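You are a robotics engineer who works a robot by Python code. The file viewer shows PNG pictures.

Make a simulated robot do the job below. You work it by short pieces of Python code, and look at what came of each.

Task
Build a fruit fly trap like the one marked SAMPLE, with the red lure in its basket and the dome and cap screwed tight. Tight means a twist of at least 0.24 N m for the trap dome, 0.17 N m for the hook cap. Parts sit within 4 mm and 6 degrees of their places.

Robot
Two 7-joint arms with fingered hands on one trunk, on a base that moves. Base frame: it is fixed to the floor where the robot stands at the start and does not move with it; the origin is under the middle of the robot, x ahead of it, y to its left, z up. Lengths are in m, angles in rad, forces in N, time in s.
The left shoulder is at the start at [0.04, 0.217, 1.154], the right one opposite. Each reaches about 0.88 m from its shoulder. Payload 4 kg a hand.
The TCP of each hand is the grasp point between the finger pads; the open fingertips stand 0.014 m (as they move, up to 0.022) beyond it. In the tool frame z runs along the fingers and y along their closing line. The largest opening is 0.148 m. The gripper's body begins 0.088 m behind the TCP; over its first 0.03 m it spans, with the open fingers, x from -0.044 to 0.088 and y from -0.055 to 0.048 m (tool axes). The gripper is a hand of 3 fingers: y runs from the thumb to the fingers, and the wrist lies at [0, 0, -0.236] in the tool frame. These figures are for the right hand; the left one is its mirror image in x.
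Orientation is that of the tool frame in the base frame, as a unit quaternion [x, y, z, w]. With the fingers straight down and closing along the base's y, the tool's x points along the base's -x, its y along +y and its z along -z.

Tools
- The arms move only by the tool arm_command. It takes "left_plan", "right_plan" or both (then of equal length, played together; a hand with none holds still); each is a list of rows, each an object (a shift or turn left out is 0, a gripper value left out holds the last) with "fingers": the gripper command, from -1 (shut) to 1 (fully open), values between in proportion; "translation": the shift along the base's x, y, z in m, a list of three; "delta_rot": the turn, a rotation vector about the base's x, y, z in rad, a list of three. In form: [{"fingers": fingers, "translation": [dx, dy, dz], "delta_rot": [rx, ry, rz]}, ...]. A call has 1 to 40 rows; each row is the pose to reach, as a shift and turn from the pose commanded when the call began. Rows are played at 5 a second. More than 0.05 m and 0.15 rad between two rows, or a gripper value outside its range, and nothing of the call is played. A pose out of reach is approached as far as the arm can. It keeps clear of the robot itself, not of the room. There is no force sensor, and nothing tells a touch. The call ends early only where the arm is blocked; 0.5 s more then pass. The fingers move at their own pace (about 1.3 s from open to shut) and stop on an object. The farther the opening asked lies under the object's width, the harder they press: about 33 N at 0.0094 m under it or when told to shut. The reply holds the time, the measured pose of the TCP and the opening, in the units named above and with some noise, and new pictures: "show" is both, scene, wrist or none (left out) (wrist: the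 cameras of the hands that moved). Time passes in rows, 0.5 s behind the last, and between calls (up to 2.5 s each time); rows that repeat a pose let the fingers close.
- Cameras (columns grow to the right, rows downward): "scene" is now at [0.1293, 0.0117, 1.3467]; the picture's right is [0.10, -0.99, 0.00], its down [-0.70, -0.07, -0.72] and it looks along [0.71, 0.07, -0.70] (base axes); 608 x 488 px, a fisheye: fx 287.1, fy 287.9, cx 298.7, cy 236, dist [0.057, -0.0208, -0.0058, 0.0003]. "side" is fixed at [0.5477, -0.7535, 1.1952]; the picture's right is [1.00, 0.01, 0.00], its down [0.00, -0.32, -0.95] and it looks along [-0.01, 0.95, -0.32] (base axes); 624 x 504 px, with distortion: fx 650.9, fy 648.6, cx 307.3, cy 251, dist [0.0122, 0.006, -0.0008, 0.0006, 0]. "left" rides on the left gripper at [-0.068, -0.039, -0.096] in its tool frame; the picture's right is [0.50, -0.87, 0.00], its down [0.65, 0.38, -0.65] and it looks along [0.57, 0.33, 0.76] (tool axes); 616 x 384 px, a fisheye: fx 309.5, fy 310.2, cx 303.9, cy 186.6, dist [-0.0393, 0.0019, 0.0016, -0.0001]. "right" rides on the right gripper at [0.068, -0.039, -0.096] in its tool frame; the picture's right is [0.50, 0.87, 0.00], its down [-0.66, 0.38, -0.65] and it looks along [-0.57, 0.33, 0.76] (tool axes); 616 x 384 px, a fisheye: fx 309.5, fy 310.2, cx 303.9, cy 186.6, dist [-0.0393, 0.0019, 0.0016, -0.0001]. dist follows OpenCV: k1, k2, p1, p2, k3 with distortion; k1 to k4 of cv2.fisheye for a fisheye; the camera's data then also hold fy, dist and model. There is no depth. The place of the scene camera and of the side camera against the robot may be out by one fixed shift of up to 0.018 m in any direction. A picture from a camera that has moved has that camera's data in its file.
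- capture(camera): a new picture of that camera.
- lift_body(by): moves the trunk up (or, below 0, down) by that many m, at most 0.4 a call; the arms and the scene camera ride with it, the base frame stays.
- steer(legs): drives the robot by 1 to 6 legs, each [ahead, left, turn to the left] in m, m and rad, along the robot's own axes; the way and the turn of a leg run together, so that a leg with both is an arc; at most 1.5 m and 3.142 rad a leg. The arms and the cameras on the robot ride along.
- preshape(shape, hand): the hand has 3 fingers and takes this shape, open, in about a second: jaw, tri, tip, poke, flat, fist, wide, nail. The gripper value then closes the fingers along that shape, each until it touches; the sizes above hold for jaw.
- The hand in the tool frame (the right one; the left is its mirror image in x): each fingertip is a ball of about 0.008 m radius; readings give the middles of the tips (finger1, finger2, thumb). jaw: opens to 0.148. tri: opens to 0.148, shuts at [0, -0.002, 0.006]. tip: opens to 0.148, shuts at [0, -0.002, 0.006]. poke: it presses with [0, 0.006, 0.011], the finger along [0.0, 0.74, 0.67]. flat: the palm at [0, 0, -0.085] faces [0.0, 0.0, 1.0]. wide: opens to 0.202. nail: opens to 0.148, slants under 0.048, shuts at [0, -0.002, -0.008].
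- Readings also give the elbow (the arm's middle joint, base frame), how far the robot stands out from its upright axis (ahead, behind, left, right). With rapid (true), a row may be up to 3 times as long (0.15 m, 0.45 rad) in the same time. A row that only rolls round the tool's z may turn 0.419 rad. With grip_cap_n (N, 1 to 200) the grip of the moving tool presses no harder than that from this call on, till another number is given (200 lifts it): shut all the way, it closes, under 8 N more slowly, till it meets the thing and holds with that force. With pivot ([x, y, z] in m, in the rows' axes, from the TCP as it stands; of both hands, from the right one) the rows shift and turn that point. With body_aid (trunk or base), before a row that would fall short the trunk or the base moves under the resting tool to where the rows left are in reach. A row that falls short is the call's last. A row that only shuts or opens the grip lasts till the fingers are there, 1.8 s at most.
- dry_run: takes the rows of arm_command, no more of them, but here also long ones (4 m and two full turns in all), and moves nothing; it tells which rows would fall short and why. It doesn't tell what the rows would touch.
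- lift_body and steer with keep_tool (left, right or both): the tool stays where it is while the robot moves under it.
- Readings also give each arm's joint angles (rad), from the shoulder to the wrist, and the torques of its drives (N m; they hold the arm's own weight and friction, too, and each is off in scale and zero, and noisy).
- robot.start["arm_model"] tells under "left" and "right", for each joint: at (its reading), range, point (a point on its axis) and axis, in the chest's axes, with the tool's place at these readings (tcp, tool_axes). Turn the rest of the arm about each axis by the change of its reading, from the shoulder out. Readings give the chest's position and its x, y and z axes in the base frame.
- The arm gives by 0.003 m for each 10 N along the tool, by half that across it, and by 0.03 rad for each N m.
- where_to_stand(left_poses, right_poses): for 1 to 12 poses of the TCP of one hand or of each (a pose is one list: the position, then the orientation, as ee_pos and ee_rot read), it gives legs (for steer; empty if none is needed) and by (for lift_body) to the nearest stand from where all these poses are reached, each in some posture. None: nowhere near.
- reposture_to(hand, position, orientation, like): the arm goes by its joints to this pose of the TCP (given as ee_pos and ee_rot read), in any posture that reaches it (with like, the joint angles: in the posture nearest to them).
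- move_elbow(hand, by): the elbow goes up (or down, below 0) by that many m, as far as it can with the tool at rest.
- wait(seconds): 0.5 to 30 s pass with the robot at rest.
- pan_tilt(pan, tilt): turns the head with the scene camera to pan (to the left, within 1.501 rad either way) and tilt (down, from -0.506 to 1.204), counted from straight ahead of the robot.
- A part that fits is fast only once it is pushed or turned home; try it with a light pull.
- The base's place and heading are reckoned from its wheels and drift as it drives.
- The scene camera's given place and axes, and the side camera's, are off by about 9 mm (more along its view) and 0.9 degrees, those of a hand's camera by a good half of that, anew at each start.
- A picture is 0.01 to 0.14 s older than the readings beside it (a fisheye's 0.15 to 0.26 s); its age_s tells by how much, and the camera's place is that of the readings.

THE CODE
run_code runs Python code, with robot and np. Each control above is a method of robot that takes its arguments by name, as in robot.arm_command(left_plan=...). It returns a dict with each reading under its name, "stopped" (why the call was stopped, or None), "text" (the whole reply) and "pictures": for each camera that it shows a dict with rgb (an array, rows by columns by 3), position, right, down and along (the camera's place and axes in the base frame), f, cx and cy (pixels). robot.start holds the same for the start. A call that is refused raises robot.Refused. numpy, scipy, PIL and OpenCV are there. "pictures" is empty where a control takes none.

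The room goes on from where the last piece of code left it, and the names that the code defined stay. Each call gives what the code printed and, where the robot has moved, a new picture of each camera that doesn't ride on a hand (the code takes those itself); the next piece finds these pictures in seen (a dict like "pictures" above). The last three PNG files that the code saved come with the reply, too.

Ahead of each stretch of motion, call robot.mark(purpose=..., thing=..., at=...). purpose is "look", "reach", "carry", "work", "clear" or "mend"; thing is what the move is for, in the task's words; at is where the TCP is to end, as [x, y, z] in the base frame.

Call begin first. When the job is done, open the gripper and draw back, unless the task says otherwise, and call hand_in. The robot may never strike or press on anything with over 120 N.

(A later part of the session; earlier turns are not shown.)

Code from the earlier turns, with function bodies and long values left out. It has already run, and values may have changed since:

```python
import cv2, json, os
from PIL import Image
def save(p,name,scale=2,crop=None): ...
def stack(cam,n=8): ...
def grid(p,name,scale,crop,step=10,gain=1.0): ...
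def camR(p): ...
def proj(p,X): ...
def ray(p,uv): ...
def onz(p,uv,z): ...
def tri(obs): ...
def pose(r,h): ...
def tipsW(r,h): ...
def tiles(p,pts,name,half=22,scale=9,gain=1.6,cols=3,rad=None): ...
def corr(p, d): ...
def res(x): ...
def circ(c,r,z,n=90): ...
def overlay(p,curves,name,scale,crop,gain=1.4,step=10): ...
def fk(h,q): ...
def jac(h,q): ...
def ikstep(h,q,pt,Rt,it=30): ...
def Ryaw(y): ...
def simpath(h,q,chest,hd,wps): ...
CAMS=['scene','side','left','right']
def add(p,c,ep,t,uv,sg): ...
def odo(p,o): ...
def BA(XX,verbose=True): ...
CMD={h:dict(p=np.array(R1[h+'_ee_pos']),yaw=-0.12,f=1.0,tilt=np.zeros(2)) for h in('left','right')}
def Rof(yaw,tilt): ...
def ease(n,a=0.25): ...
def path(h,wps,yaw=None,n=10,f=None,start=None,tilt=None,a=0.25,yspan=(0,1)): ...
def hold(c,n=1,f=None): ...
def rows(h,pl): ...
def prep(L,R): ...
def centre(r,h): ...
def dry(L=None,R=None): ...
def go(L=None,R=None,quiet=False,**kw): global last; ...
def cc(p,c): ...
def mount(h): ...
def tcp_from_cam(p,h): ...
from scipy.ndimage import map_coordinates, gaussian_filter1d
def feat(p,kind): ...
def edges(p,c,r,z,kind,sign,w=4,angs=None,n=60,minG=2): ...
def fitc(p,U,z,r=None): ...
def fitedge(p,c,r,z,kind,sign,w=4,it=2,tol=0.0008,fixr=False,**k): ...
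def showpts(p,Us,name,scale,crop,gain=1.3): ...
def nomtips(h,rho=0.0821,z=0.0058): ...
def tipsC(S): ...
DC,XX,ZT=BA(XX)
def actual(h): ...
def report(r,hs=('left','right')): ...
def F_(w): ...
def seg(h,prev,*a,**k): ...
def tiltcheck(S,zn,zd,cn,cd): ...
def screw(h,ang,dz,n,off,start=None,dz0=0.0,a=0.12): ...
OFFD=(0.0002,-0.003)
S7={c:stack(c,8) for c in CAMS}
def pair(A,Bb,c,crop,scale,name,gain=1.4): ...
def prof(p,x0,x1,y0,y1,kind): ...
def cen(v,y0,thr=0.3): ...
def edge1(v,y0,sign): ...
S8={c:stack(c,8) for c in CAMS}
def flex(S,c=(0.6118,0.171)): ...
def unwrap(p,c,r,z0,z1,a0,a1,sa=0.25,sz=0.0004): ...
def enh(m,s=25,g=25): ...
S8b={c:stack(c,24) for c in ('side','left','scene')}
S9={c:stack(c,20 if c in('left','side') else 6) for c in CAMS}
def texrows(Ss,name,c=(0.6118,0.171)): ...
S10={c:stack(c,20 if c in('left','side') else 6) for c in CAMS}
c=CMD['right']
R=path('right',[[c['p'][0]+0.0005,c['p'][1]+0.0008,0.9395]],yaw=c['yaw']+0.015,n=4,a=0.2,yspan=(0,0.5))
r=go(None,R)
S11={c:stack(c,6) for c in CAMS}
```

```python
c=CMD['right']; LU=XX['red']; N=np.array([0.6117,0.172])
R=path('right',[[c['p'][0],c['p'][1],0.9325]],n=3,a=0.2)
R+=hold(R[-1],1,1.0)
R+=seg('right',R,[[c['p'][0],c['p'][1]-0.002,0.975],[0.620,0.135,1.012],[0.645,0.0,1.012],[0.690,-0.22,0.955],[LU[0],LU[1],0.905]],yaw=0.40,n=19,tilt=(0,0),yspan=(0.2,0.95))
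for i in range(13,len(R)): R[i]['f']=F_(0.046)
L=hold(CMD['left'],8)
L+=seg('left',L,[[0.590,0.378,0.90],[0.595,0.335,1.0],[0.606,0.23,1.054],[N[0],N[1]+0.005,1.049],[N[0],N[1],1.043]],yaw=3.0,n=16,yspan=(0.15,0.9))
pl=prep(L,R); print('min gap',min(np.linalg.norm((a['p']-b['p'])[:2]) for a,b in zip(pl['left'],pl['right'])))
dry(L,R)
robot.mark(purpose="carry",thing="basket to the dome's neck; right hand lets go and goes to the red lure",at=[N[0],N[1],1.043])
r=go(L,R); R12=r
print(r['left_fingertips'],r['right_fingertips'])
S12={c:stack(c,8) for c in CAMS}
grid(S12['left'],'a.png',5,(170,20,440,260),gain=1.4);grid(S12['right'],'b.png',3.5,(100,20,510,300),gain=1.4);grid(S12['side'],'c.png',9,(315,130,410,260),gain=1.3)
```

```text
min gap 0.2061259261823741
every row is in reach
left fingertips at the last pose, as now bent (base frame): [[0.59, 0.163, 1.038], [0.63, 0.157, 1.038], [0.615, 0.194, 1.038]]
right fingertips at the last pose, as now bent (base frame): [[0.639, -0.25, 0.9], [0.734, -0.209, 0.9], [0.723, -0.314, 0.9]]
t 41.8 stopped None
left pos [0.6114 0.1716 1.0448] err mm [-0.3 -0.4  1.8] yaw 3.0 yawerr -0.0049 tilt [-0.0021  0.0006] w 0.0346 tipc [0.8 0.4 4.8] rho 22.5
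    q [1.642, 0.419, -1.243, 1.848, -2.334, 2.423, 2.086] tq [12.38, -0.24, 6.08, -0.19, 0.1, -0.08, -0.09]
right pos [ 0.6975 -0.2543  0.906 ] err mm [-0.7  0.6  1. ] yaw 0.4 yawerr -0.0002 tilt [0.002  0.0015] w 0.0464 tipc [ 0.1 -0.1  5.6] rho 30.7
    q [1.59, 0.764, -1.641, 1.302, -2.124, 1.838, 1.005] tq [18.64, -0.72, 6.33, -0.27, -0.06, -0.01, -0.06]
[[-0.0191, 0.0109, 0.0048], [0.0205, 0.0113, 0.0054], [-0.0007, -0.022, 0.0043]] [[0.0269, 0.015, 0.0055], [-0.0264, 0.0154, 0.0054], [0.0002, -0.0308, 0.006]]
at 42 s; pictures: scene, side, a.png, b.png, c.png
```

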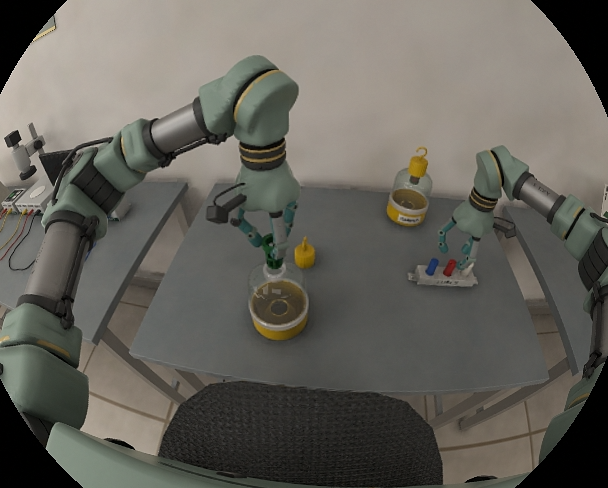

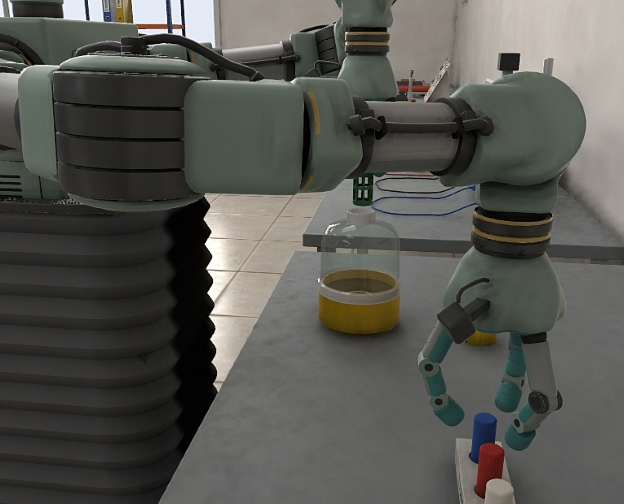

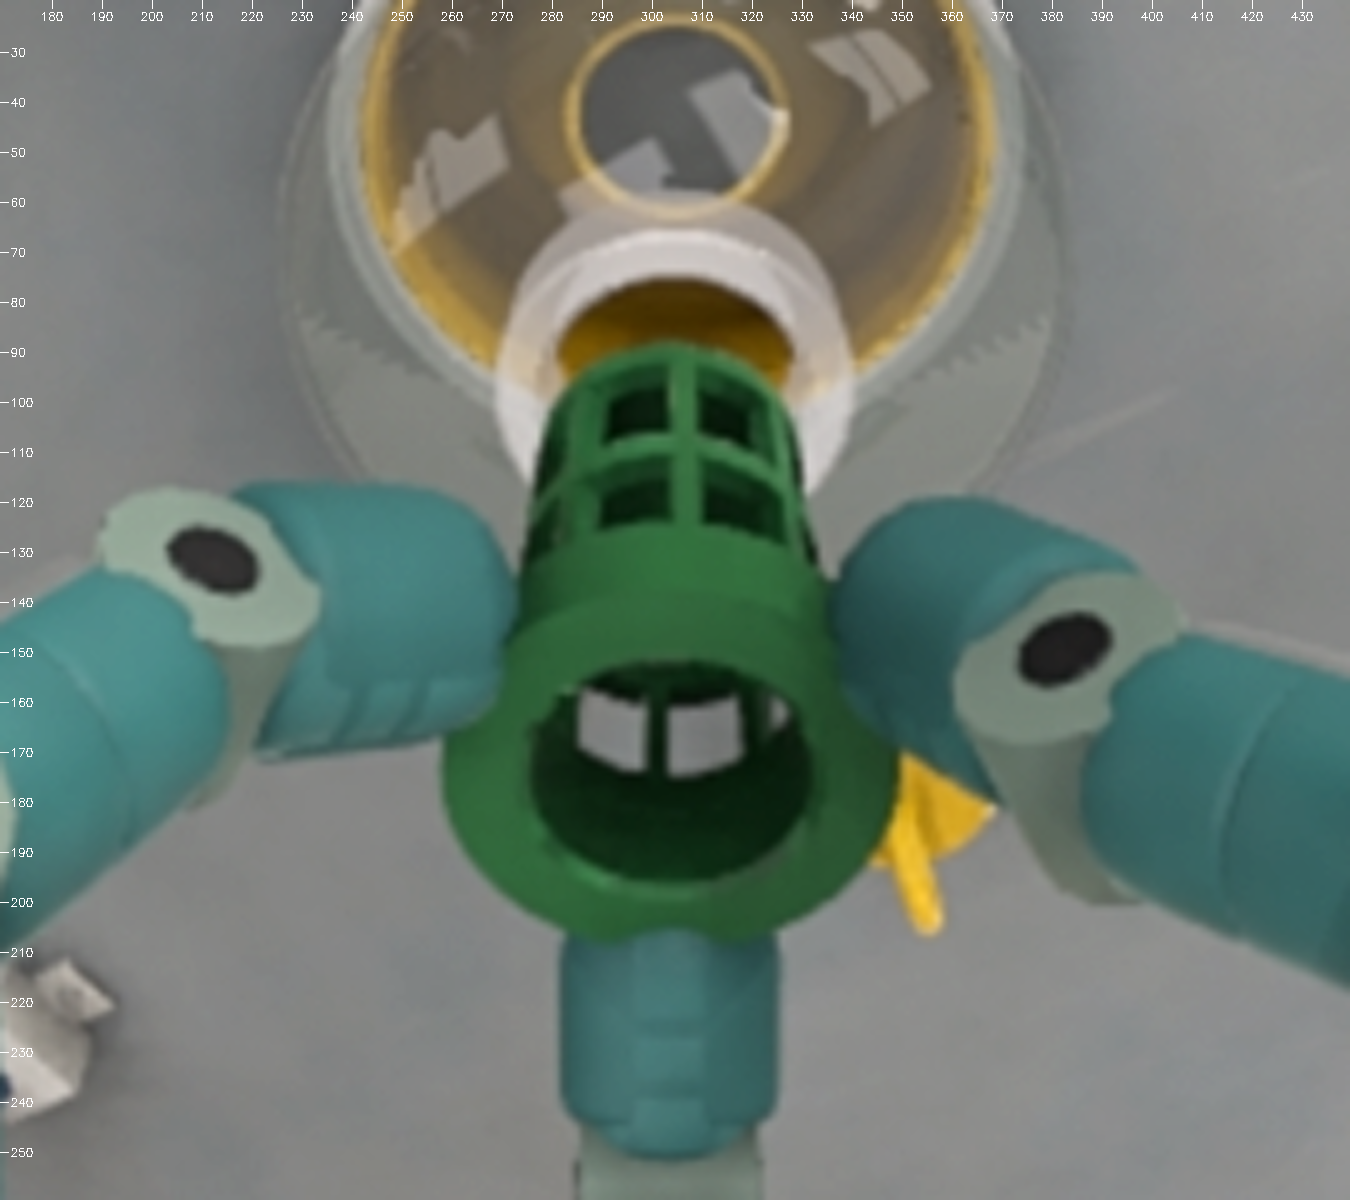

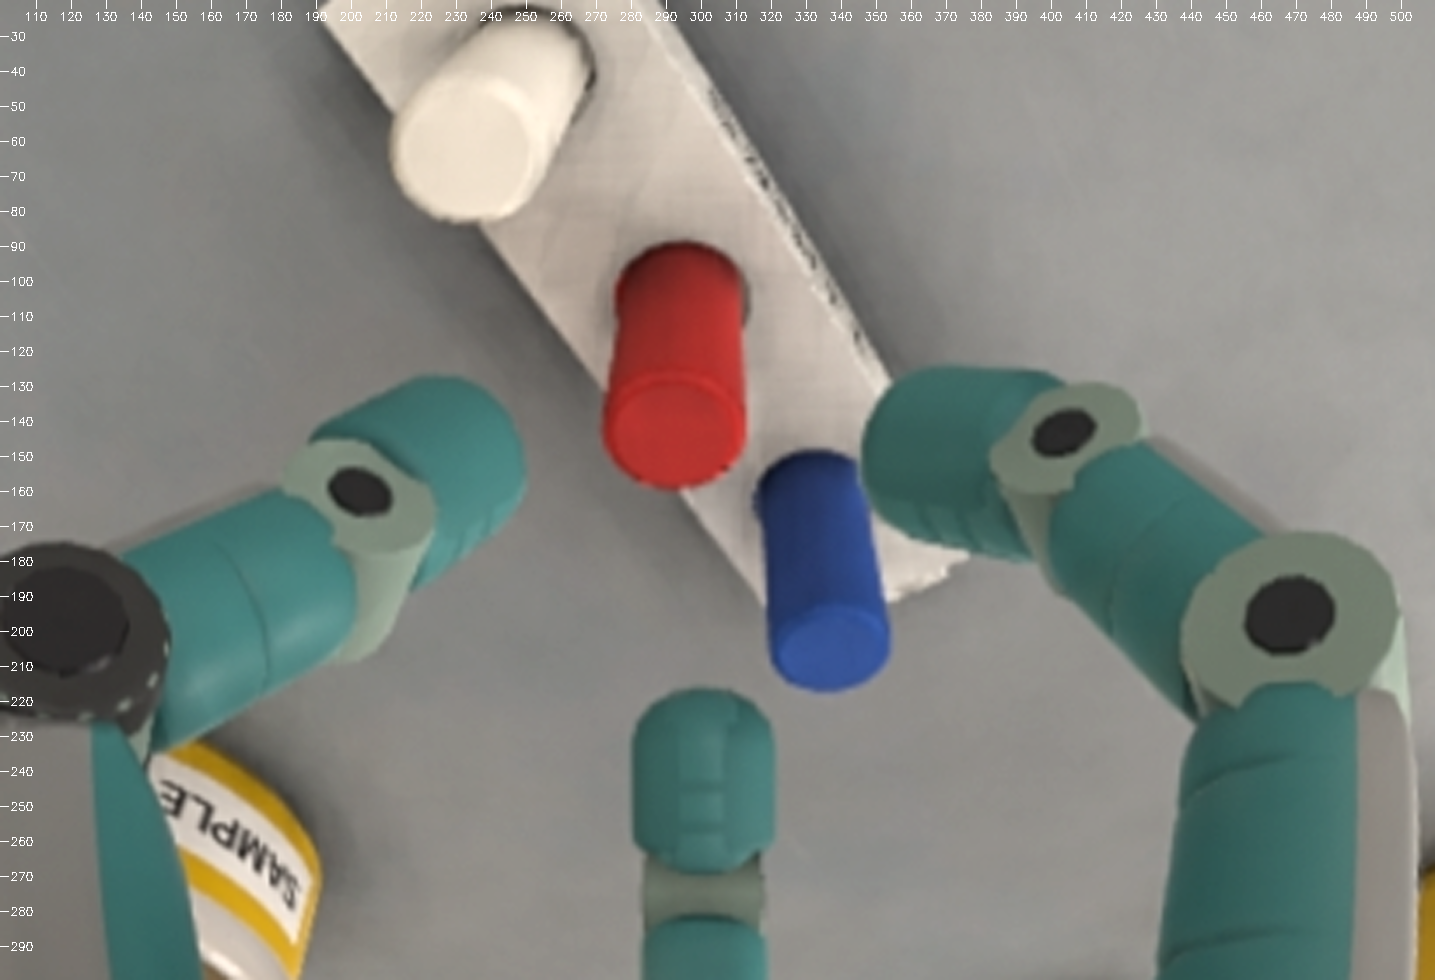

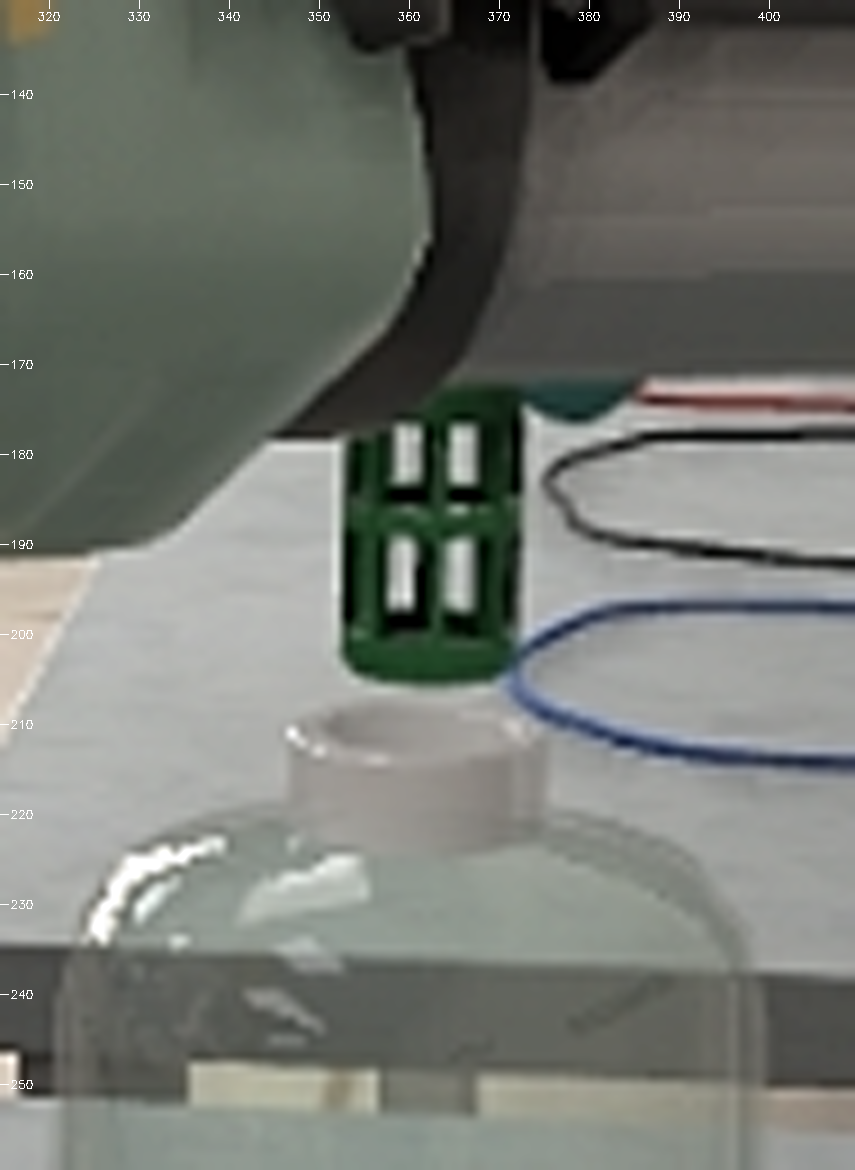

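```python
def silh(p,c,r,zs,kind,sign,w=3):
    # lateral offset (m) and half width of an upright cylinder's silhouette at heights zs
    Fm=feat(p,kind); v=np.array(c[:2])-p['position'][:2]; D=np.linalg.norm(v); v/=D; lat=np.array([v[1],-v[0]]); out=[]
    for z in zs:
        e=[]
        for sg in(-1,1):
            mpp=np.linalg.norm(np.r_[c[:2],z]-p['position'])/p['f']
            s=np.linspace(-w*mpp,w*mpp,121); ang=np.arcsin(r/D); d=sg*lat*np.cos(ang)-v*np.sin(ang)
            vals=0
            for dz in(-mpp,0,mpp):
                P=np.c_[np.array(c[:2])+(r+s)[:,None]*d,np.full(len(s),z+dz)]
                vals=vals+map_coordinates(Fm,proj(p,P)[:,::-1].T,order=1)
            g=sign*gaussian_filter1d(vals,10,order=1); e.append(s[np.argmax(g)])
        out.append([(e[1]-e[0])/2,r+(e[0]+e[1])/2])
    out=np.array(out); return lat,out
s12=cc(S12['side'],'side'); l12=cc(S12['left'],'left'); r12=cc(S12['right'],'right'); h12=cc(S12['scene'],'scene')
for nm_,p in(('side',s12),('left',l12),('scene',h12)):
    lat,o=silh(p,N,0.014,[0.988,0.992,0.998,1.005,1.012],'green',-1); print(nm_,'basket',lat.round(2),(o*1000).round(2).tolist())
lat,o=silh(s12,N,0.0205,[0.963,0.966,0.969],'pink',-1); print('side neck',(o*1000).round(2).tolist())
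pL,RL=tcp_from_cam(S12['left'],'left'); az=np.degrees(np.arctan2(*(l12['position']-pL)[[1,0]]))
for zn in(0.972,0.974):
    xo,Uo,eo=fitedge(l12,N,0.0205,zn,'lum',-1,w=3,angs=np.r_[az-125:az+126:5]); xi,Ui,ei=fitedge(l12,xo,0.0155,zn,'lum',1,w=3,angs=np.r_[az-60:az+61:5],fixr=True)
    print(zn,xo.round(4),len(Uo),xi.round(4))
xt,Ut,et=fitedge(l12,pL,0.0115,pL[2]-0.002,'lum',1,w=4); print('basket top',xt.round(4),pL.round(4))
xbm,Ubm,_=fitedge(l12,N,0.014,pL[2]-0.060,'green',-1,w=4,angs=np.r_[az-75:az+76:5]); print('basket bottom',xbm.round(4))
showpts(l12,[Uo,Ui,Ut,Ubm],'a.png',7,(240,50,370,215))
pR,RR=tcp_from_cam(S12['right'],'right'); azr=np.degrees(np.arctan2(*(r12['position']-pR)[[1,0]]))
for zl in(0.866,0.868,0.870):
    xl,Ul,el=fitedge(r12,onz(r12,(292,142),zl),0.0103,zl,'red',-1,w=3,angs=np.r_[azr+180-100:azr+180+101:5]); print(zl,xl.round(4))
print(pR.round(4))
print(silh(s12,LU,0.0103,[0.84,0.85,0.86],'red',-1,w=6),LU)
print(silh(h12,LU,0.0103,[0.835,0.845,0.855],'red',-1,w=3))
print(silh(r12,LU,0.0103,[0.835,0.845,0.855],'red',-1,w=10))
grid(S12['scene'],'b.png',14,(245,215,305,290),gain=1.6); grid(S12['side'],'c.png',7,(405,350,570,504),gain=1.3)
```

```text
side basket [ 1.   -0.07] [[0.22, 13.64], [0.22, 12.55], [0.04, 12.45], [0.04, 13.1], [0.04, 13.53]]
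left basket [-0.62 -0.79] [[0.62, 13.62], [0.55, 13.51], [0.58, 13.5], [0.74, 13.7], [0.48, 13.74]]
scene basket [ 0.13 -0.99] [[1.97, 13.55], [1.96, 13.47], [2.47, 14.26], [2.44, 14.87], [-1.77, 11.62]]
side neck [[-1.28, 18.71], [-1.02, 18.17], [0.29, 19.7]]
0.972 [0.6125 0.1713 0.0211] 50 [0.5949 0.1854 0.0155]
0.974 [0.6118 0.1718 0.0208] 50 [0.5942 0.1855 0.0155]
basket top [0.6126 0.1705 0.0113] [0.6114 0.1716 1.0448]
basket bottom [0.6134 0.17   0.0139]
0.866 [ 0.702  -0.2568  0.0106]
0.868 [ 0.7011 -0.2578  0.0105]
0.87 [ 0.7003 -0.2587  0.0103]
[ 0.6975 -0.2543  0.906 ]
(array([ 0.95427455, -0.29893158]), array([[4.83419214e-05, 1.03483419e-02],
       [9.57951504e-05, 1.03000000e-02],
       [1.89846010e-04, 1.04898460e-02]])) [ 0.69820778 -0.25496701  0.86868845]
(array([-0.6734585 , -0.73922504]), array([[0.0021876 , 0.01002655],
       [0.00210072, 0.00969011],
       [0.00208238, 0.00996413]]))
(array([ 0.77949668, -0.62640636]), array([[0.00386623, 0.01055105],
       [0.00382588, 0.01039565],
       [0.00381951, 0.01039094]]))
at 42 s; pictures: a.png, b.png, c.png
```

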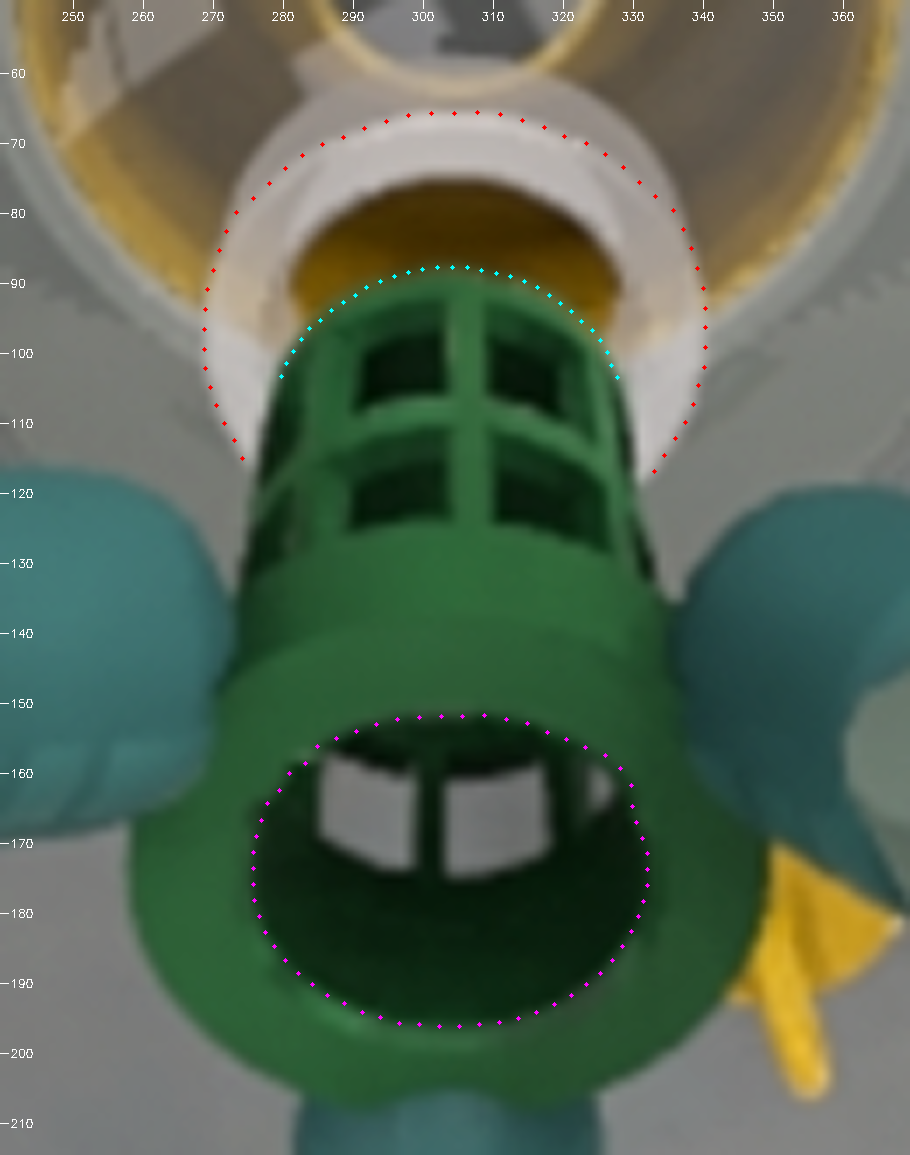

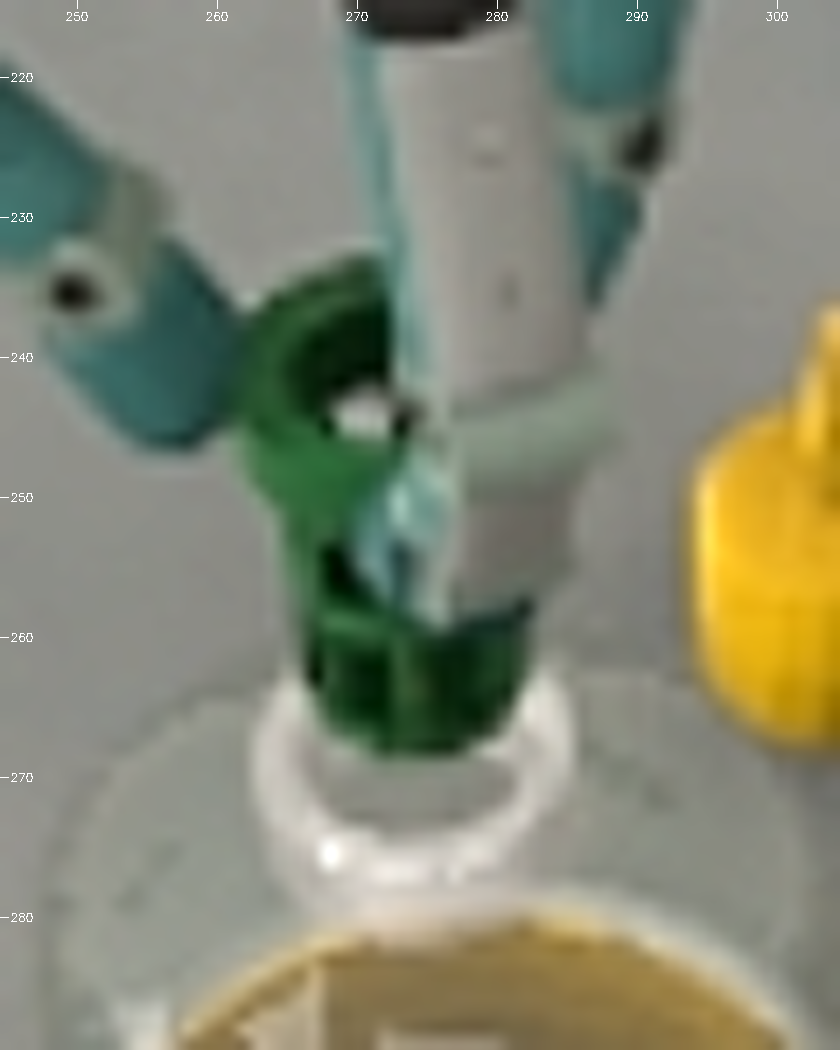

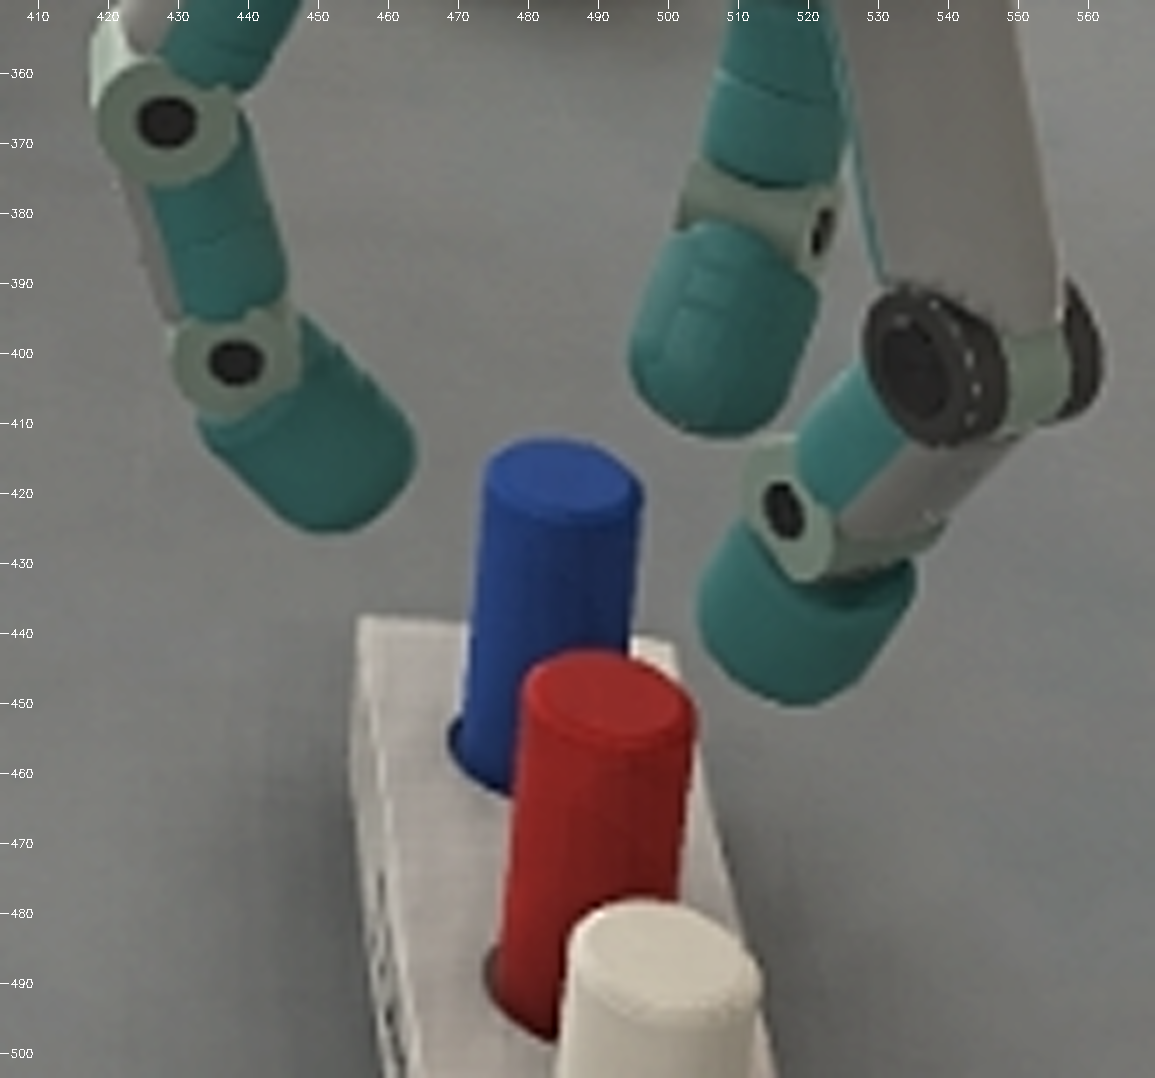

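```python
c=CMD['left']; xy=c['p'][:2]+[-0.0014,0.0014]
L=path('left',[[*xy,1.038]],n=2,a=0.1)
L+=seg('left',L,[[*xy,0.9865]],n=8,a=0.25)
c=CMD['right']; xy=c['p'][:2]+[0.0028,-0.0028]
R=path('right',[[xy[0],xy[1],0.885],[xy[0],xy[1],0.8678]],n=6)
R+=hold(R[-1],1,F_(0.028))+hold(R[-1],3,F_(0.0135))
robot.mark(purpose="carry",thing="basket into the dome's neck; right hand grips the red lure",at=list(L[-1]['p']))
r=go(L,R); R13=r
print(r['left_fingertips'],r['right_fingertips'])
S13={c:stack(c,8) for c in CAMS}
grid(S13['left'],'a.png',5,(170,20,440,260),gain=1.4);grid(S13['right'],'b.png',4,(130,40,470,300),gain=1.4)
Image.fromarray(np.hstack([grid(S13['side'],None,7,(315,180,410,310),gain=1.3),grid(S13['side'],None,7,(430,374,550,504),gain=1.3)])).save('c.png')
```

```text
t 44.4 stopped None
left pos [0.6101 0.1742 0.987 ] err mm [-0.2  0.8  0.5] yaw 3.0 yawerr -0.0037 tilt [-0.0019  0.    ] w 0.0343 tipc [0.9 0.7 5. ] rho 22.7
    q [1.52, 0.438, -1.267, 1.913, -2.395, 2.346, 2.147] tq [12.91, 0.24, 6.29, 0.7, 0.09, 0.01, 0.05]
right pos [ 0.7022 -0.2579  0.8683] err mm [ 1.2 -0.1  0.5] yaw 0.4 yawerr 0.0003 tilt [0.0012 0.0011] w 0.0185 tipc [-0.6  0.4  4.9] rho 15.5
    q [1.515, 0.75, -1.63, 1.262, -2.128, 1.765, 1.016] tq [19.2, 0.74, 6.12, -0.06, -0.11, -0.09, -0.02]
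[[-0.0184, 0.0127, 0.0051], [0.0211, 0.011, 0.0056], [-0.0007, -0.022, 0.0043]] [[0.0128, 0.0081, 0.0053], [-0.0147, 0.0068, 0.0049], [0.0002, -0.015, 0.0045]]
at 44 s; pictures: scene, side, a.png, b.png, c.png
```

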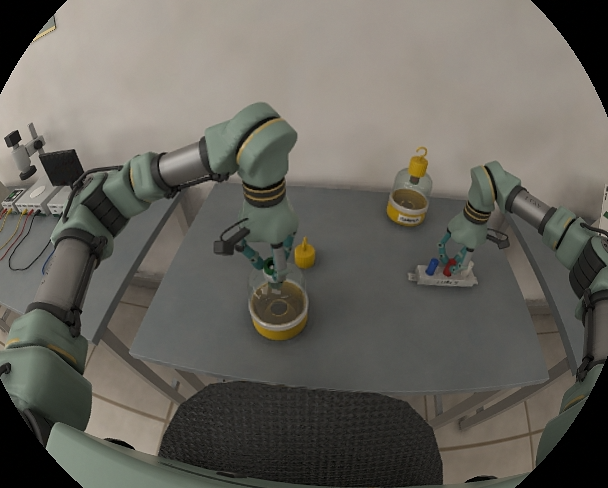

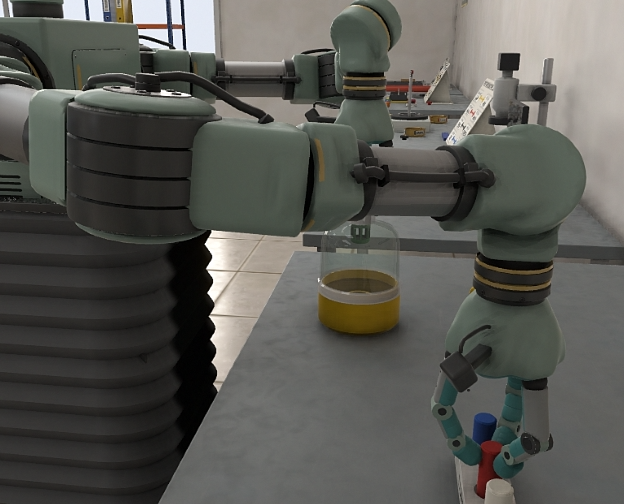

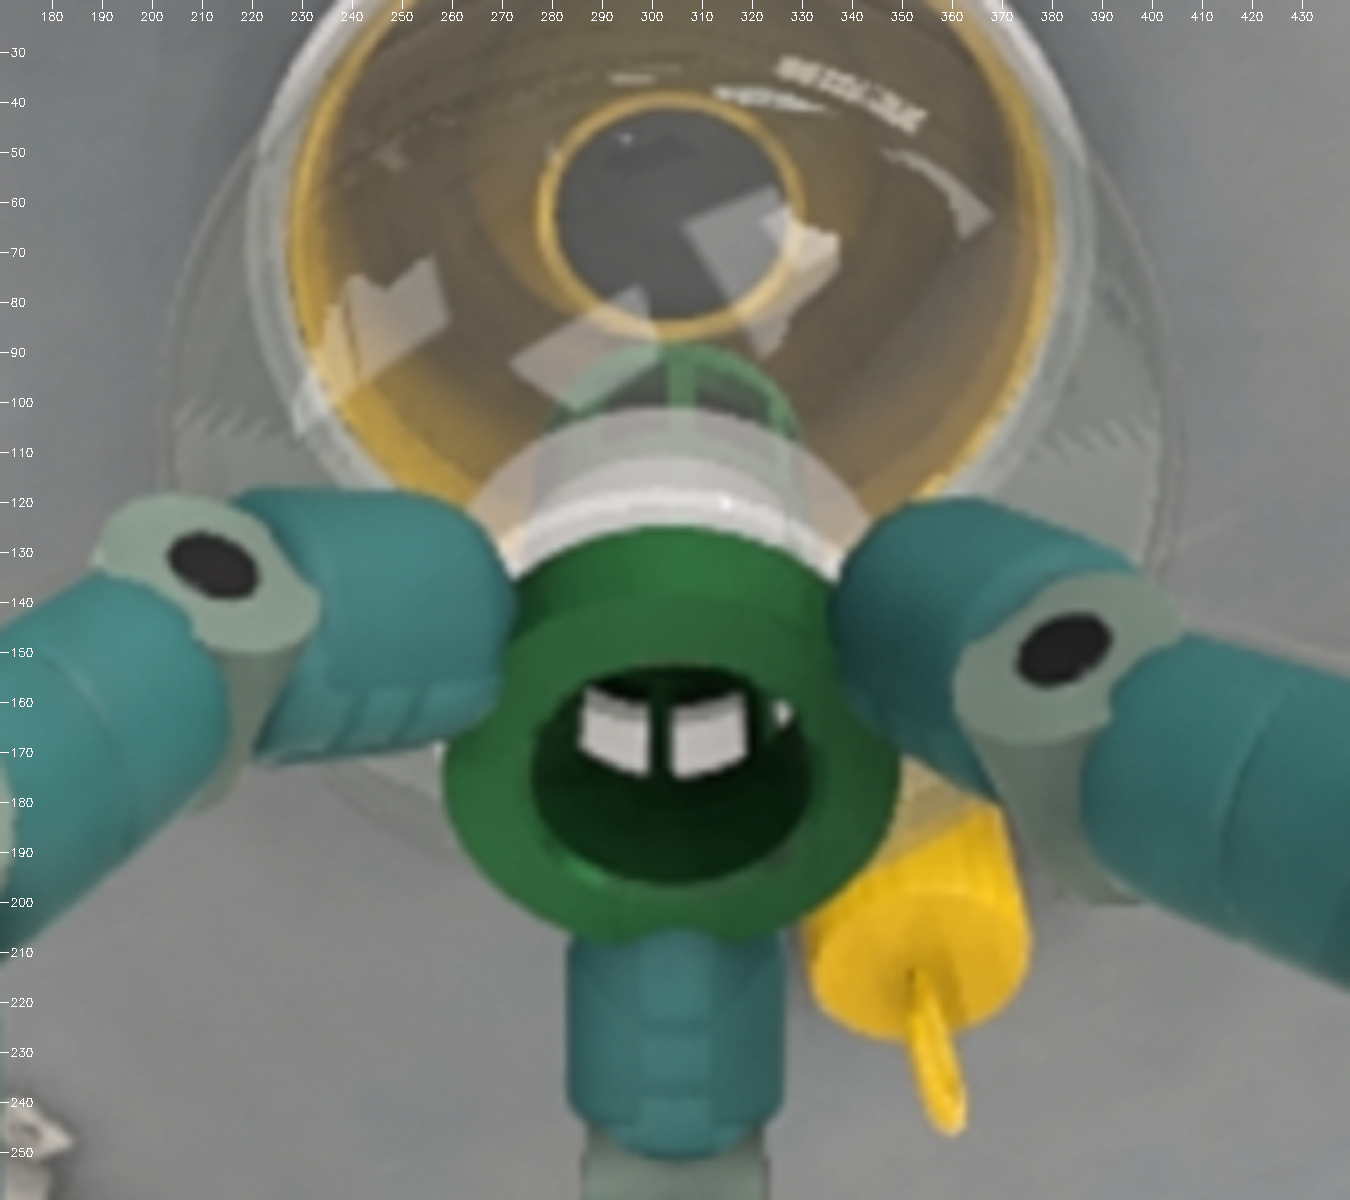

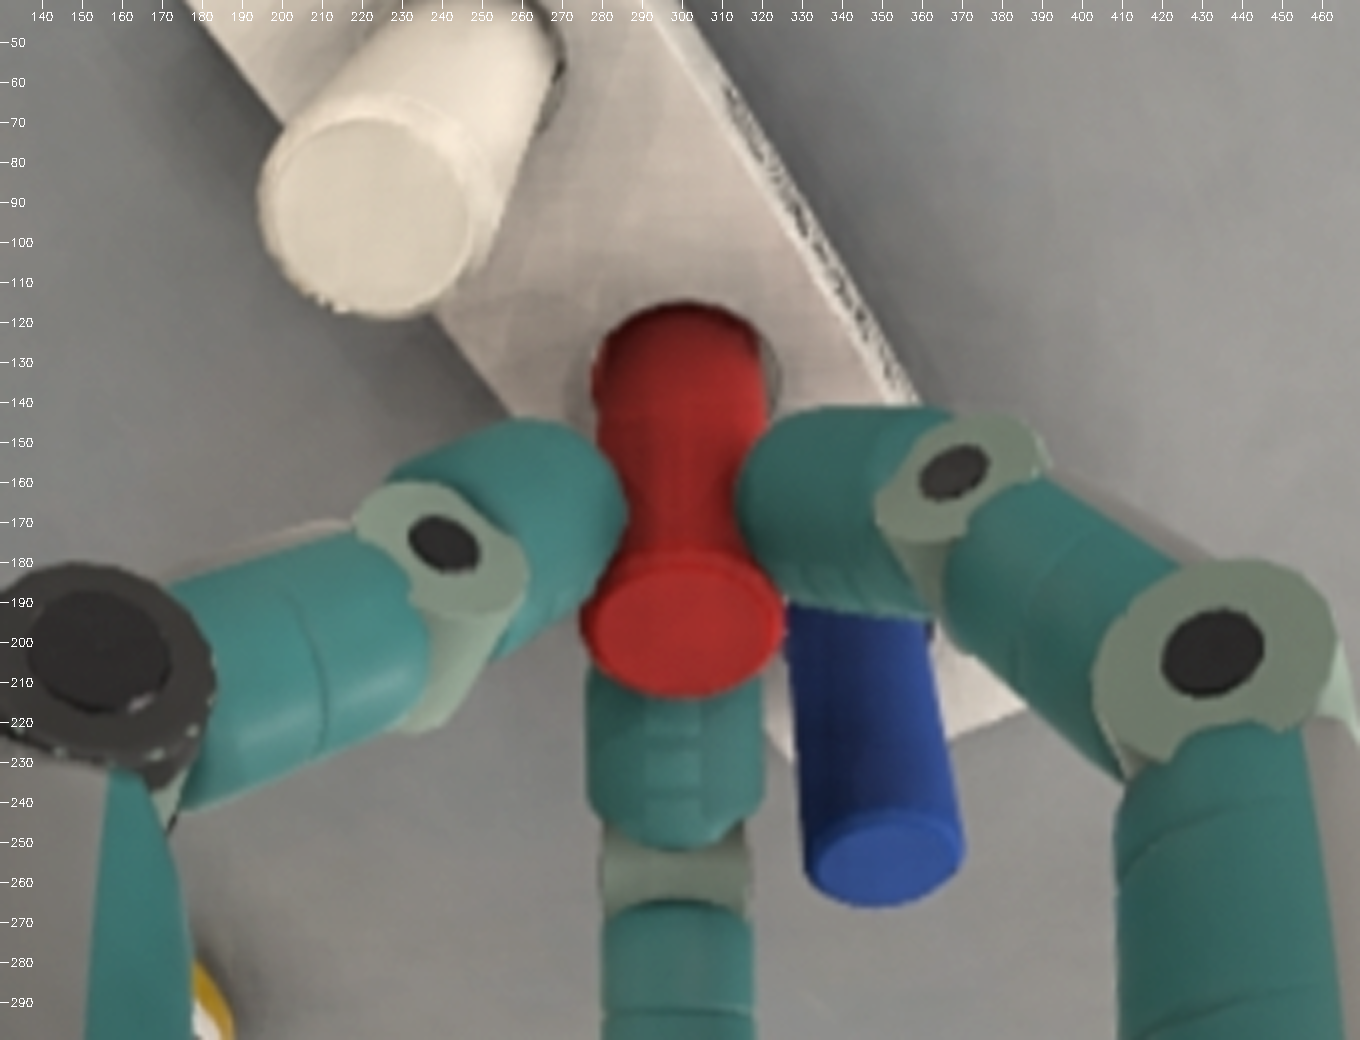

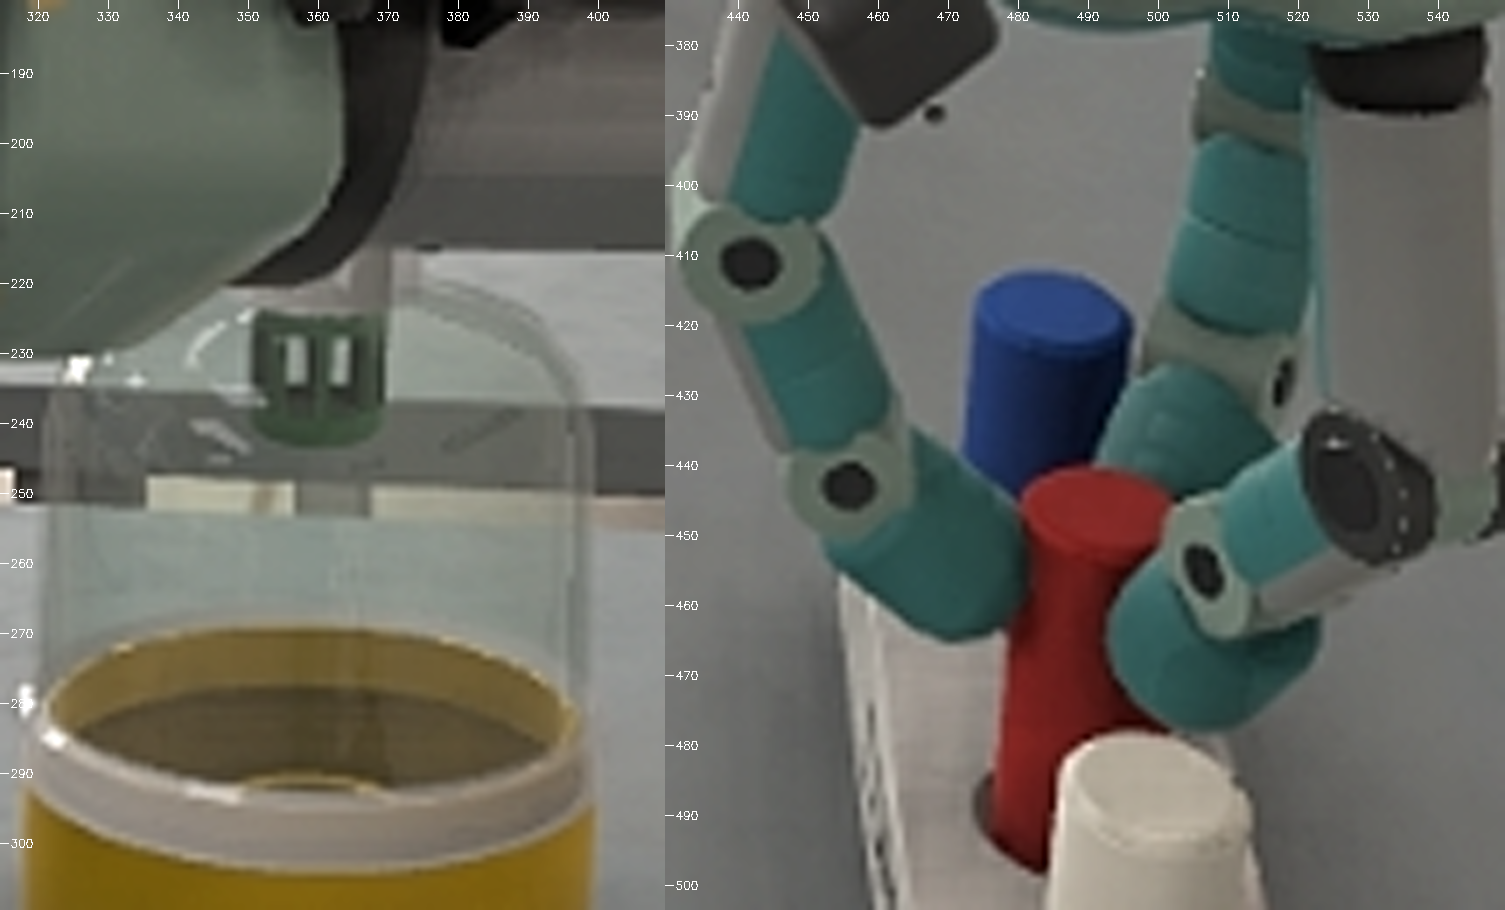

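```python
C=XX['cap']; l13=cc(S13['left'],'left')
print('cap from left cam',onz(l13,(353,213.5),C[2]).round(4),C.round(4))
c=CMD['left']
L=hold(c,1,F_(0.076))
L+=seg('left',L,[[c['p'][0]+0.001,c['p'][1],1.006],[0.66,0.155,1.02],[0.745,0.123,0.975],[C[0]-0.001,C[1],0.90],[C[0],C[1],0.836]],yaw=2.5,n=14,yspan=(0.1,0.65))
L+=hold(L[-1],1,F_(0.056))+hold(L[-1],2,F_(0.036))
dry(L,None)
robot.mark(purpose="reach",thing="hook cap",at=[C[0],C[1],0.836])
r=go(L,None); R14=r
print(r['left_fingertips'])
S14={c:stack(c,8) for c in CAMS}
save(S14['left'],'a.png',2);grid(S14['scene'],'b.png',8,(225,200,345,345),gain=1.5)
```

```text
cap from left cam [0.7786 0.1106 0.842 ] [0.7774 0.1113 0.842 ]
every row is in reach
left fingertips at the last pose, as now bent (base frame): [[0.755, 0.113, 0.831], [0.788, 0.09, 0.831], [0.791, 0.129, 0.831]]
t 50.5 stopped None
left pos [0.778  0.1099 0.8357] err mm [ 0.7 -1.4 -0.3] yaw 2.5 yawerr 0.0019 tilt [ 0.0021 -0.0046] w 0.0483 tipc [-0.1 -0.3  4.7] rho 29.7
    q [1.388, 0.099, -1.454, 0.923, -2.372, 1.859, 1.281] tq [15.62, -0.78, 5.11, 2.43, 0.01, 0.01, 0.01]
[[-0.0255, 0.015, 0.0043], [0.025, 0.0156, 0.0053], [0.0004, -0.03, 0.0046]]
at 51 s; pictures: scene, side, a.png, b.png
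```

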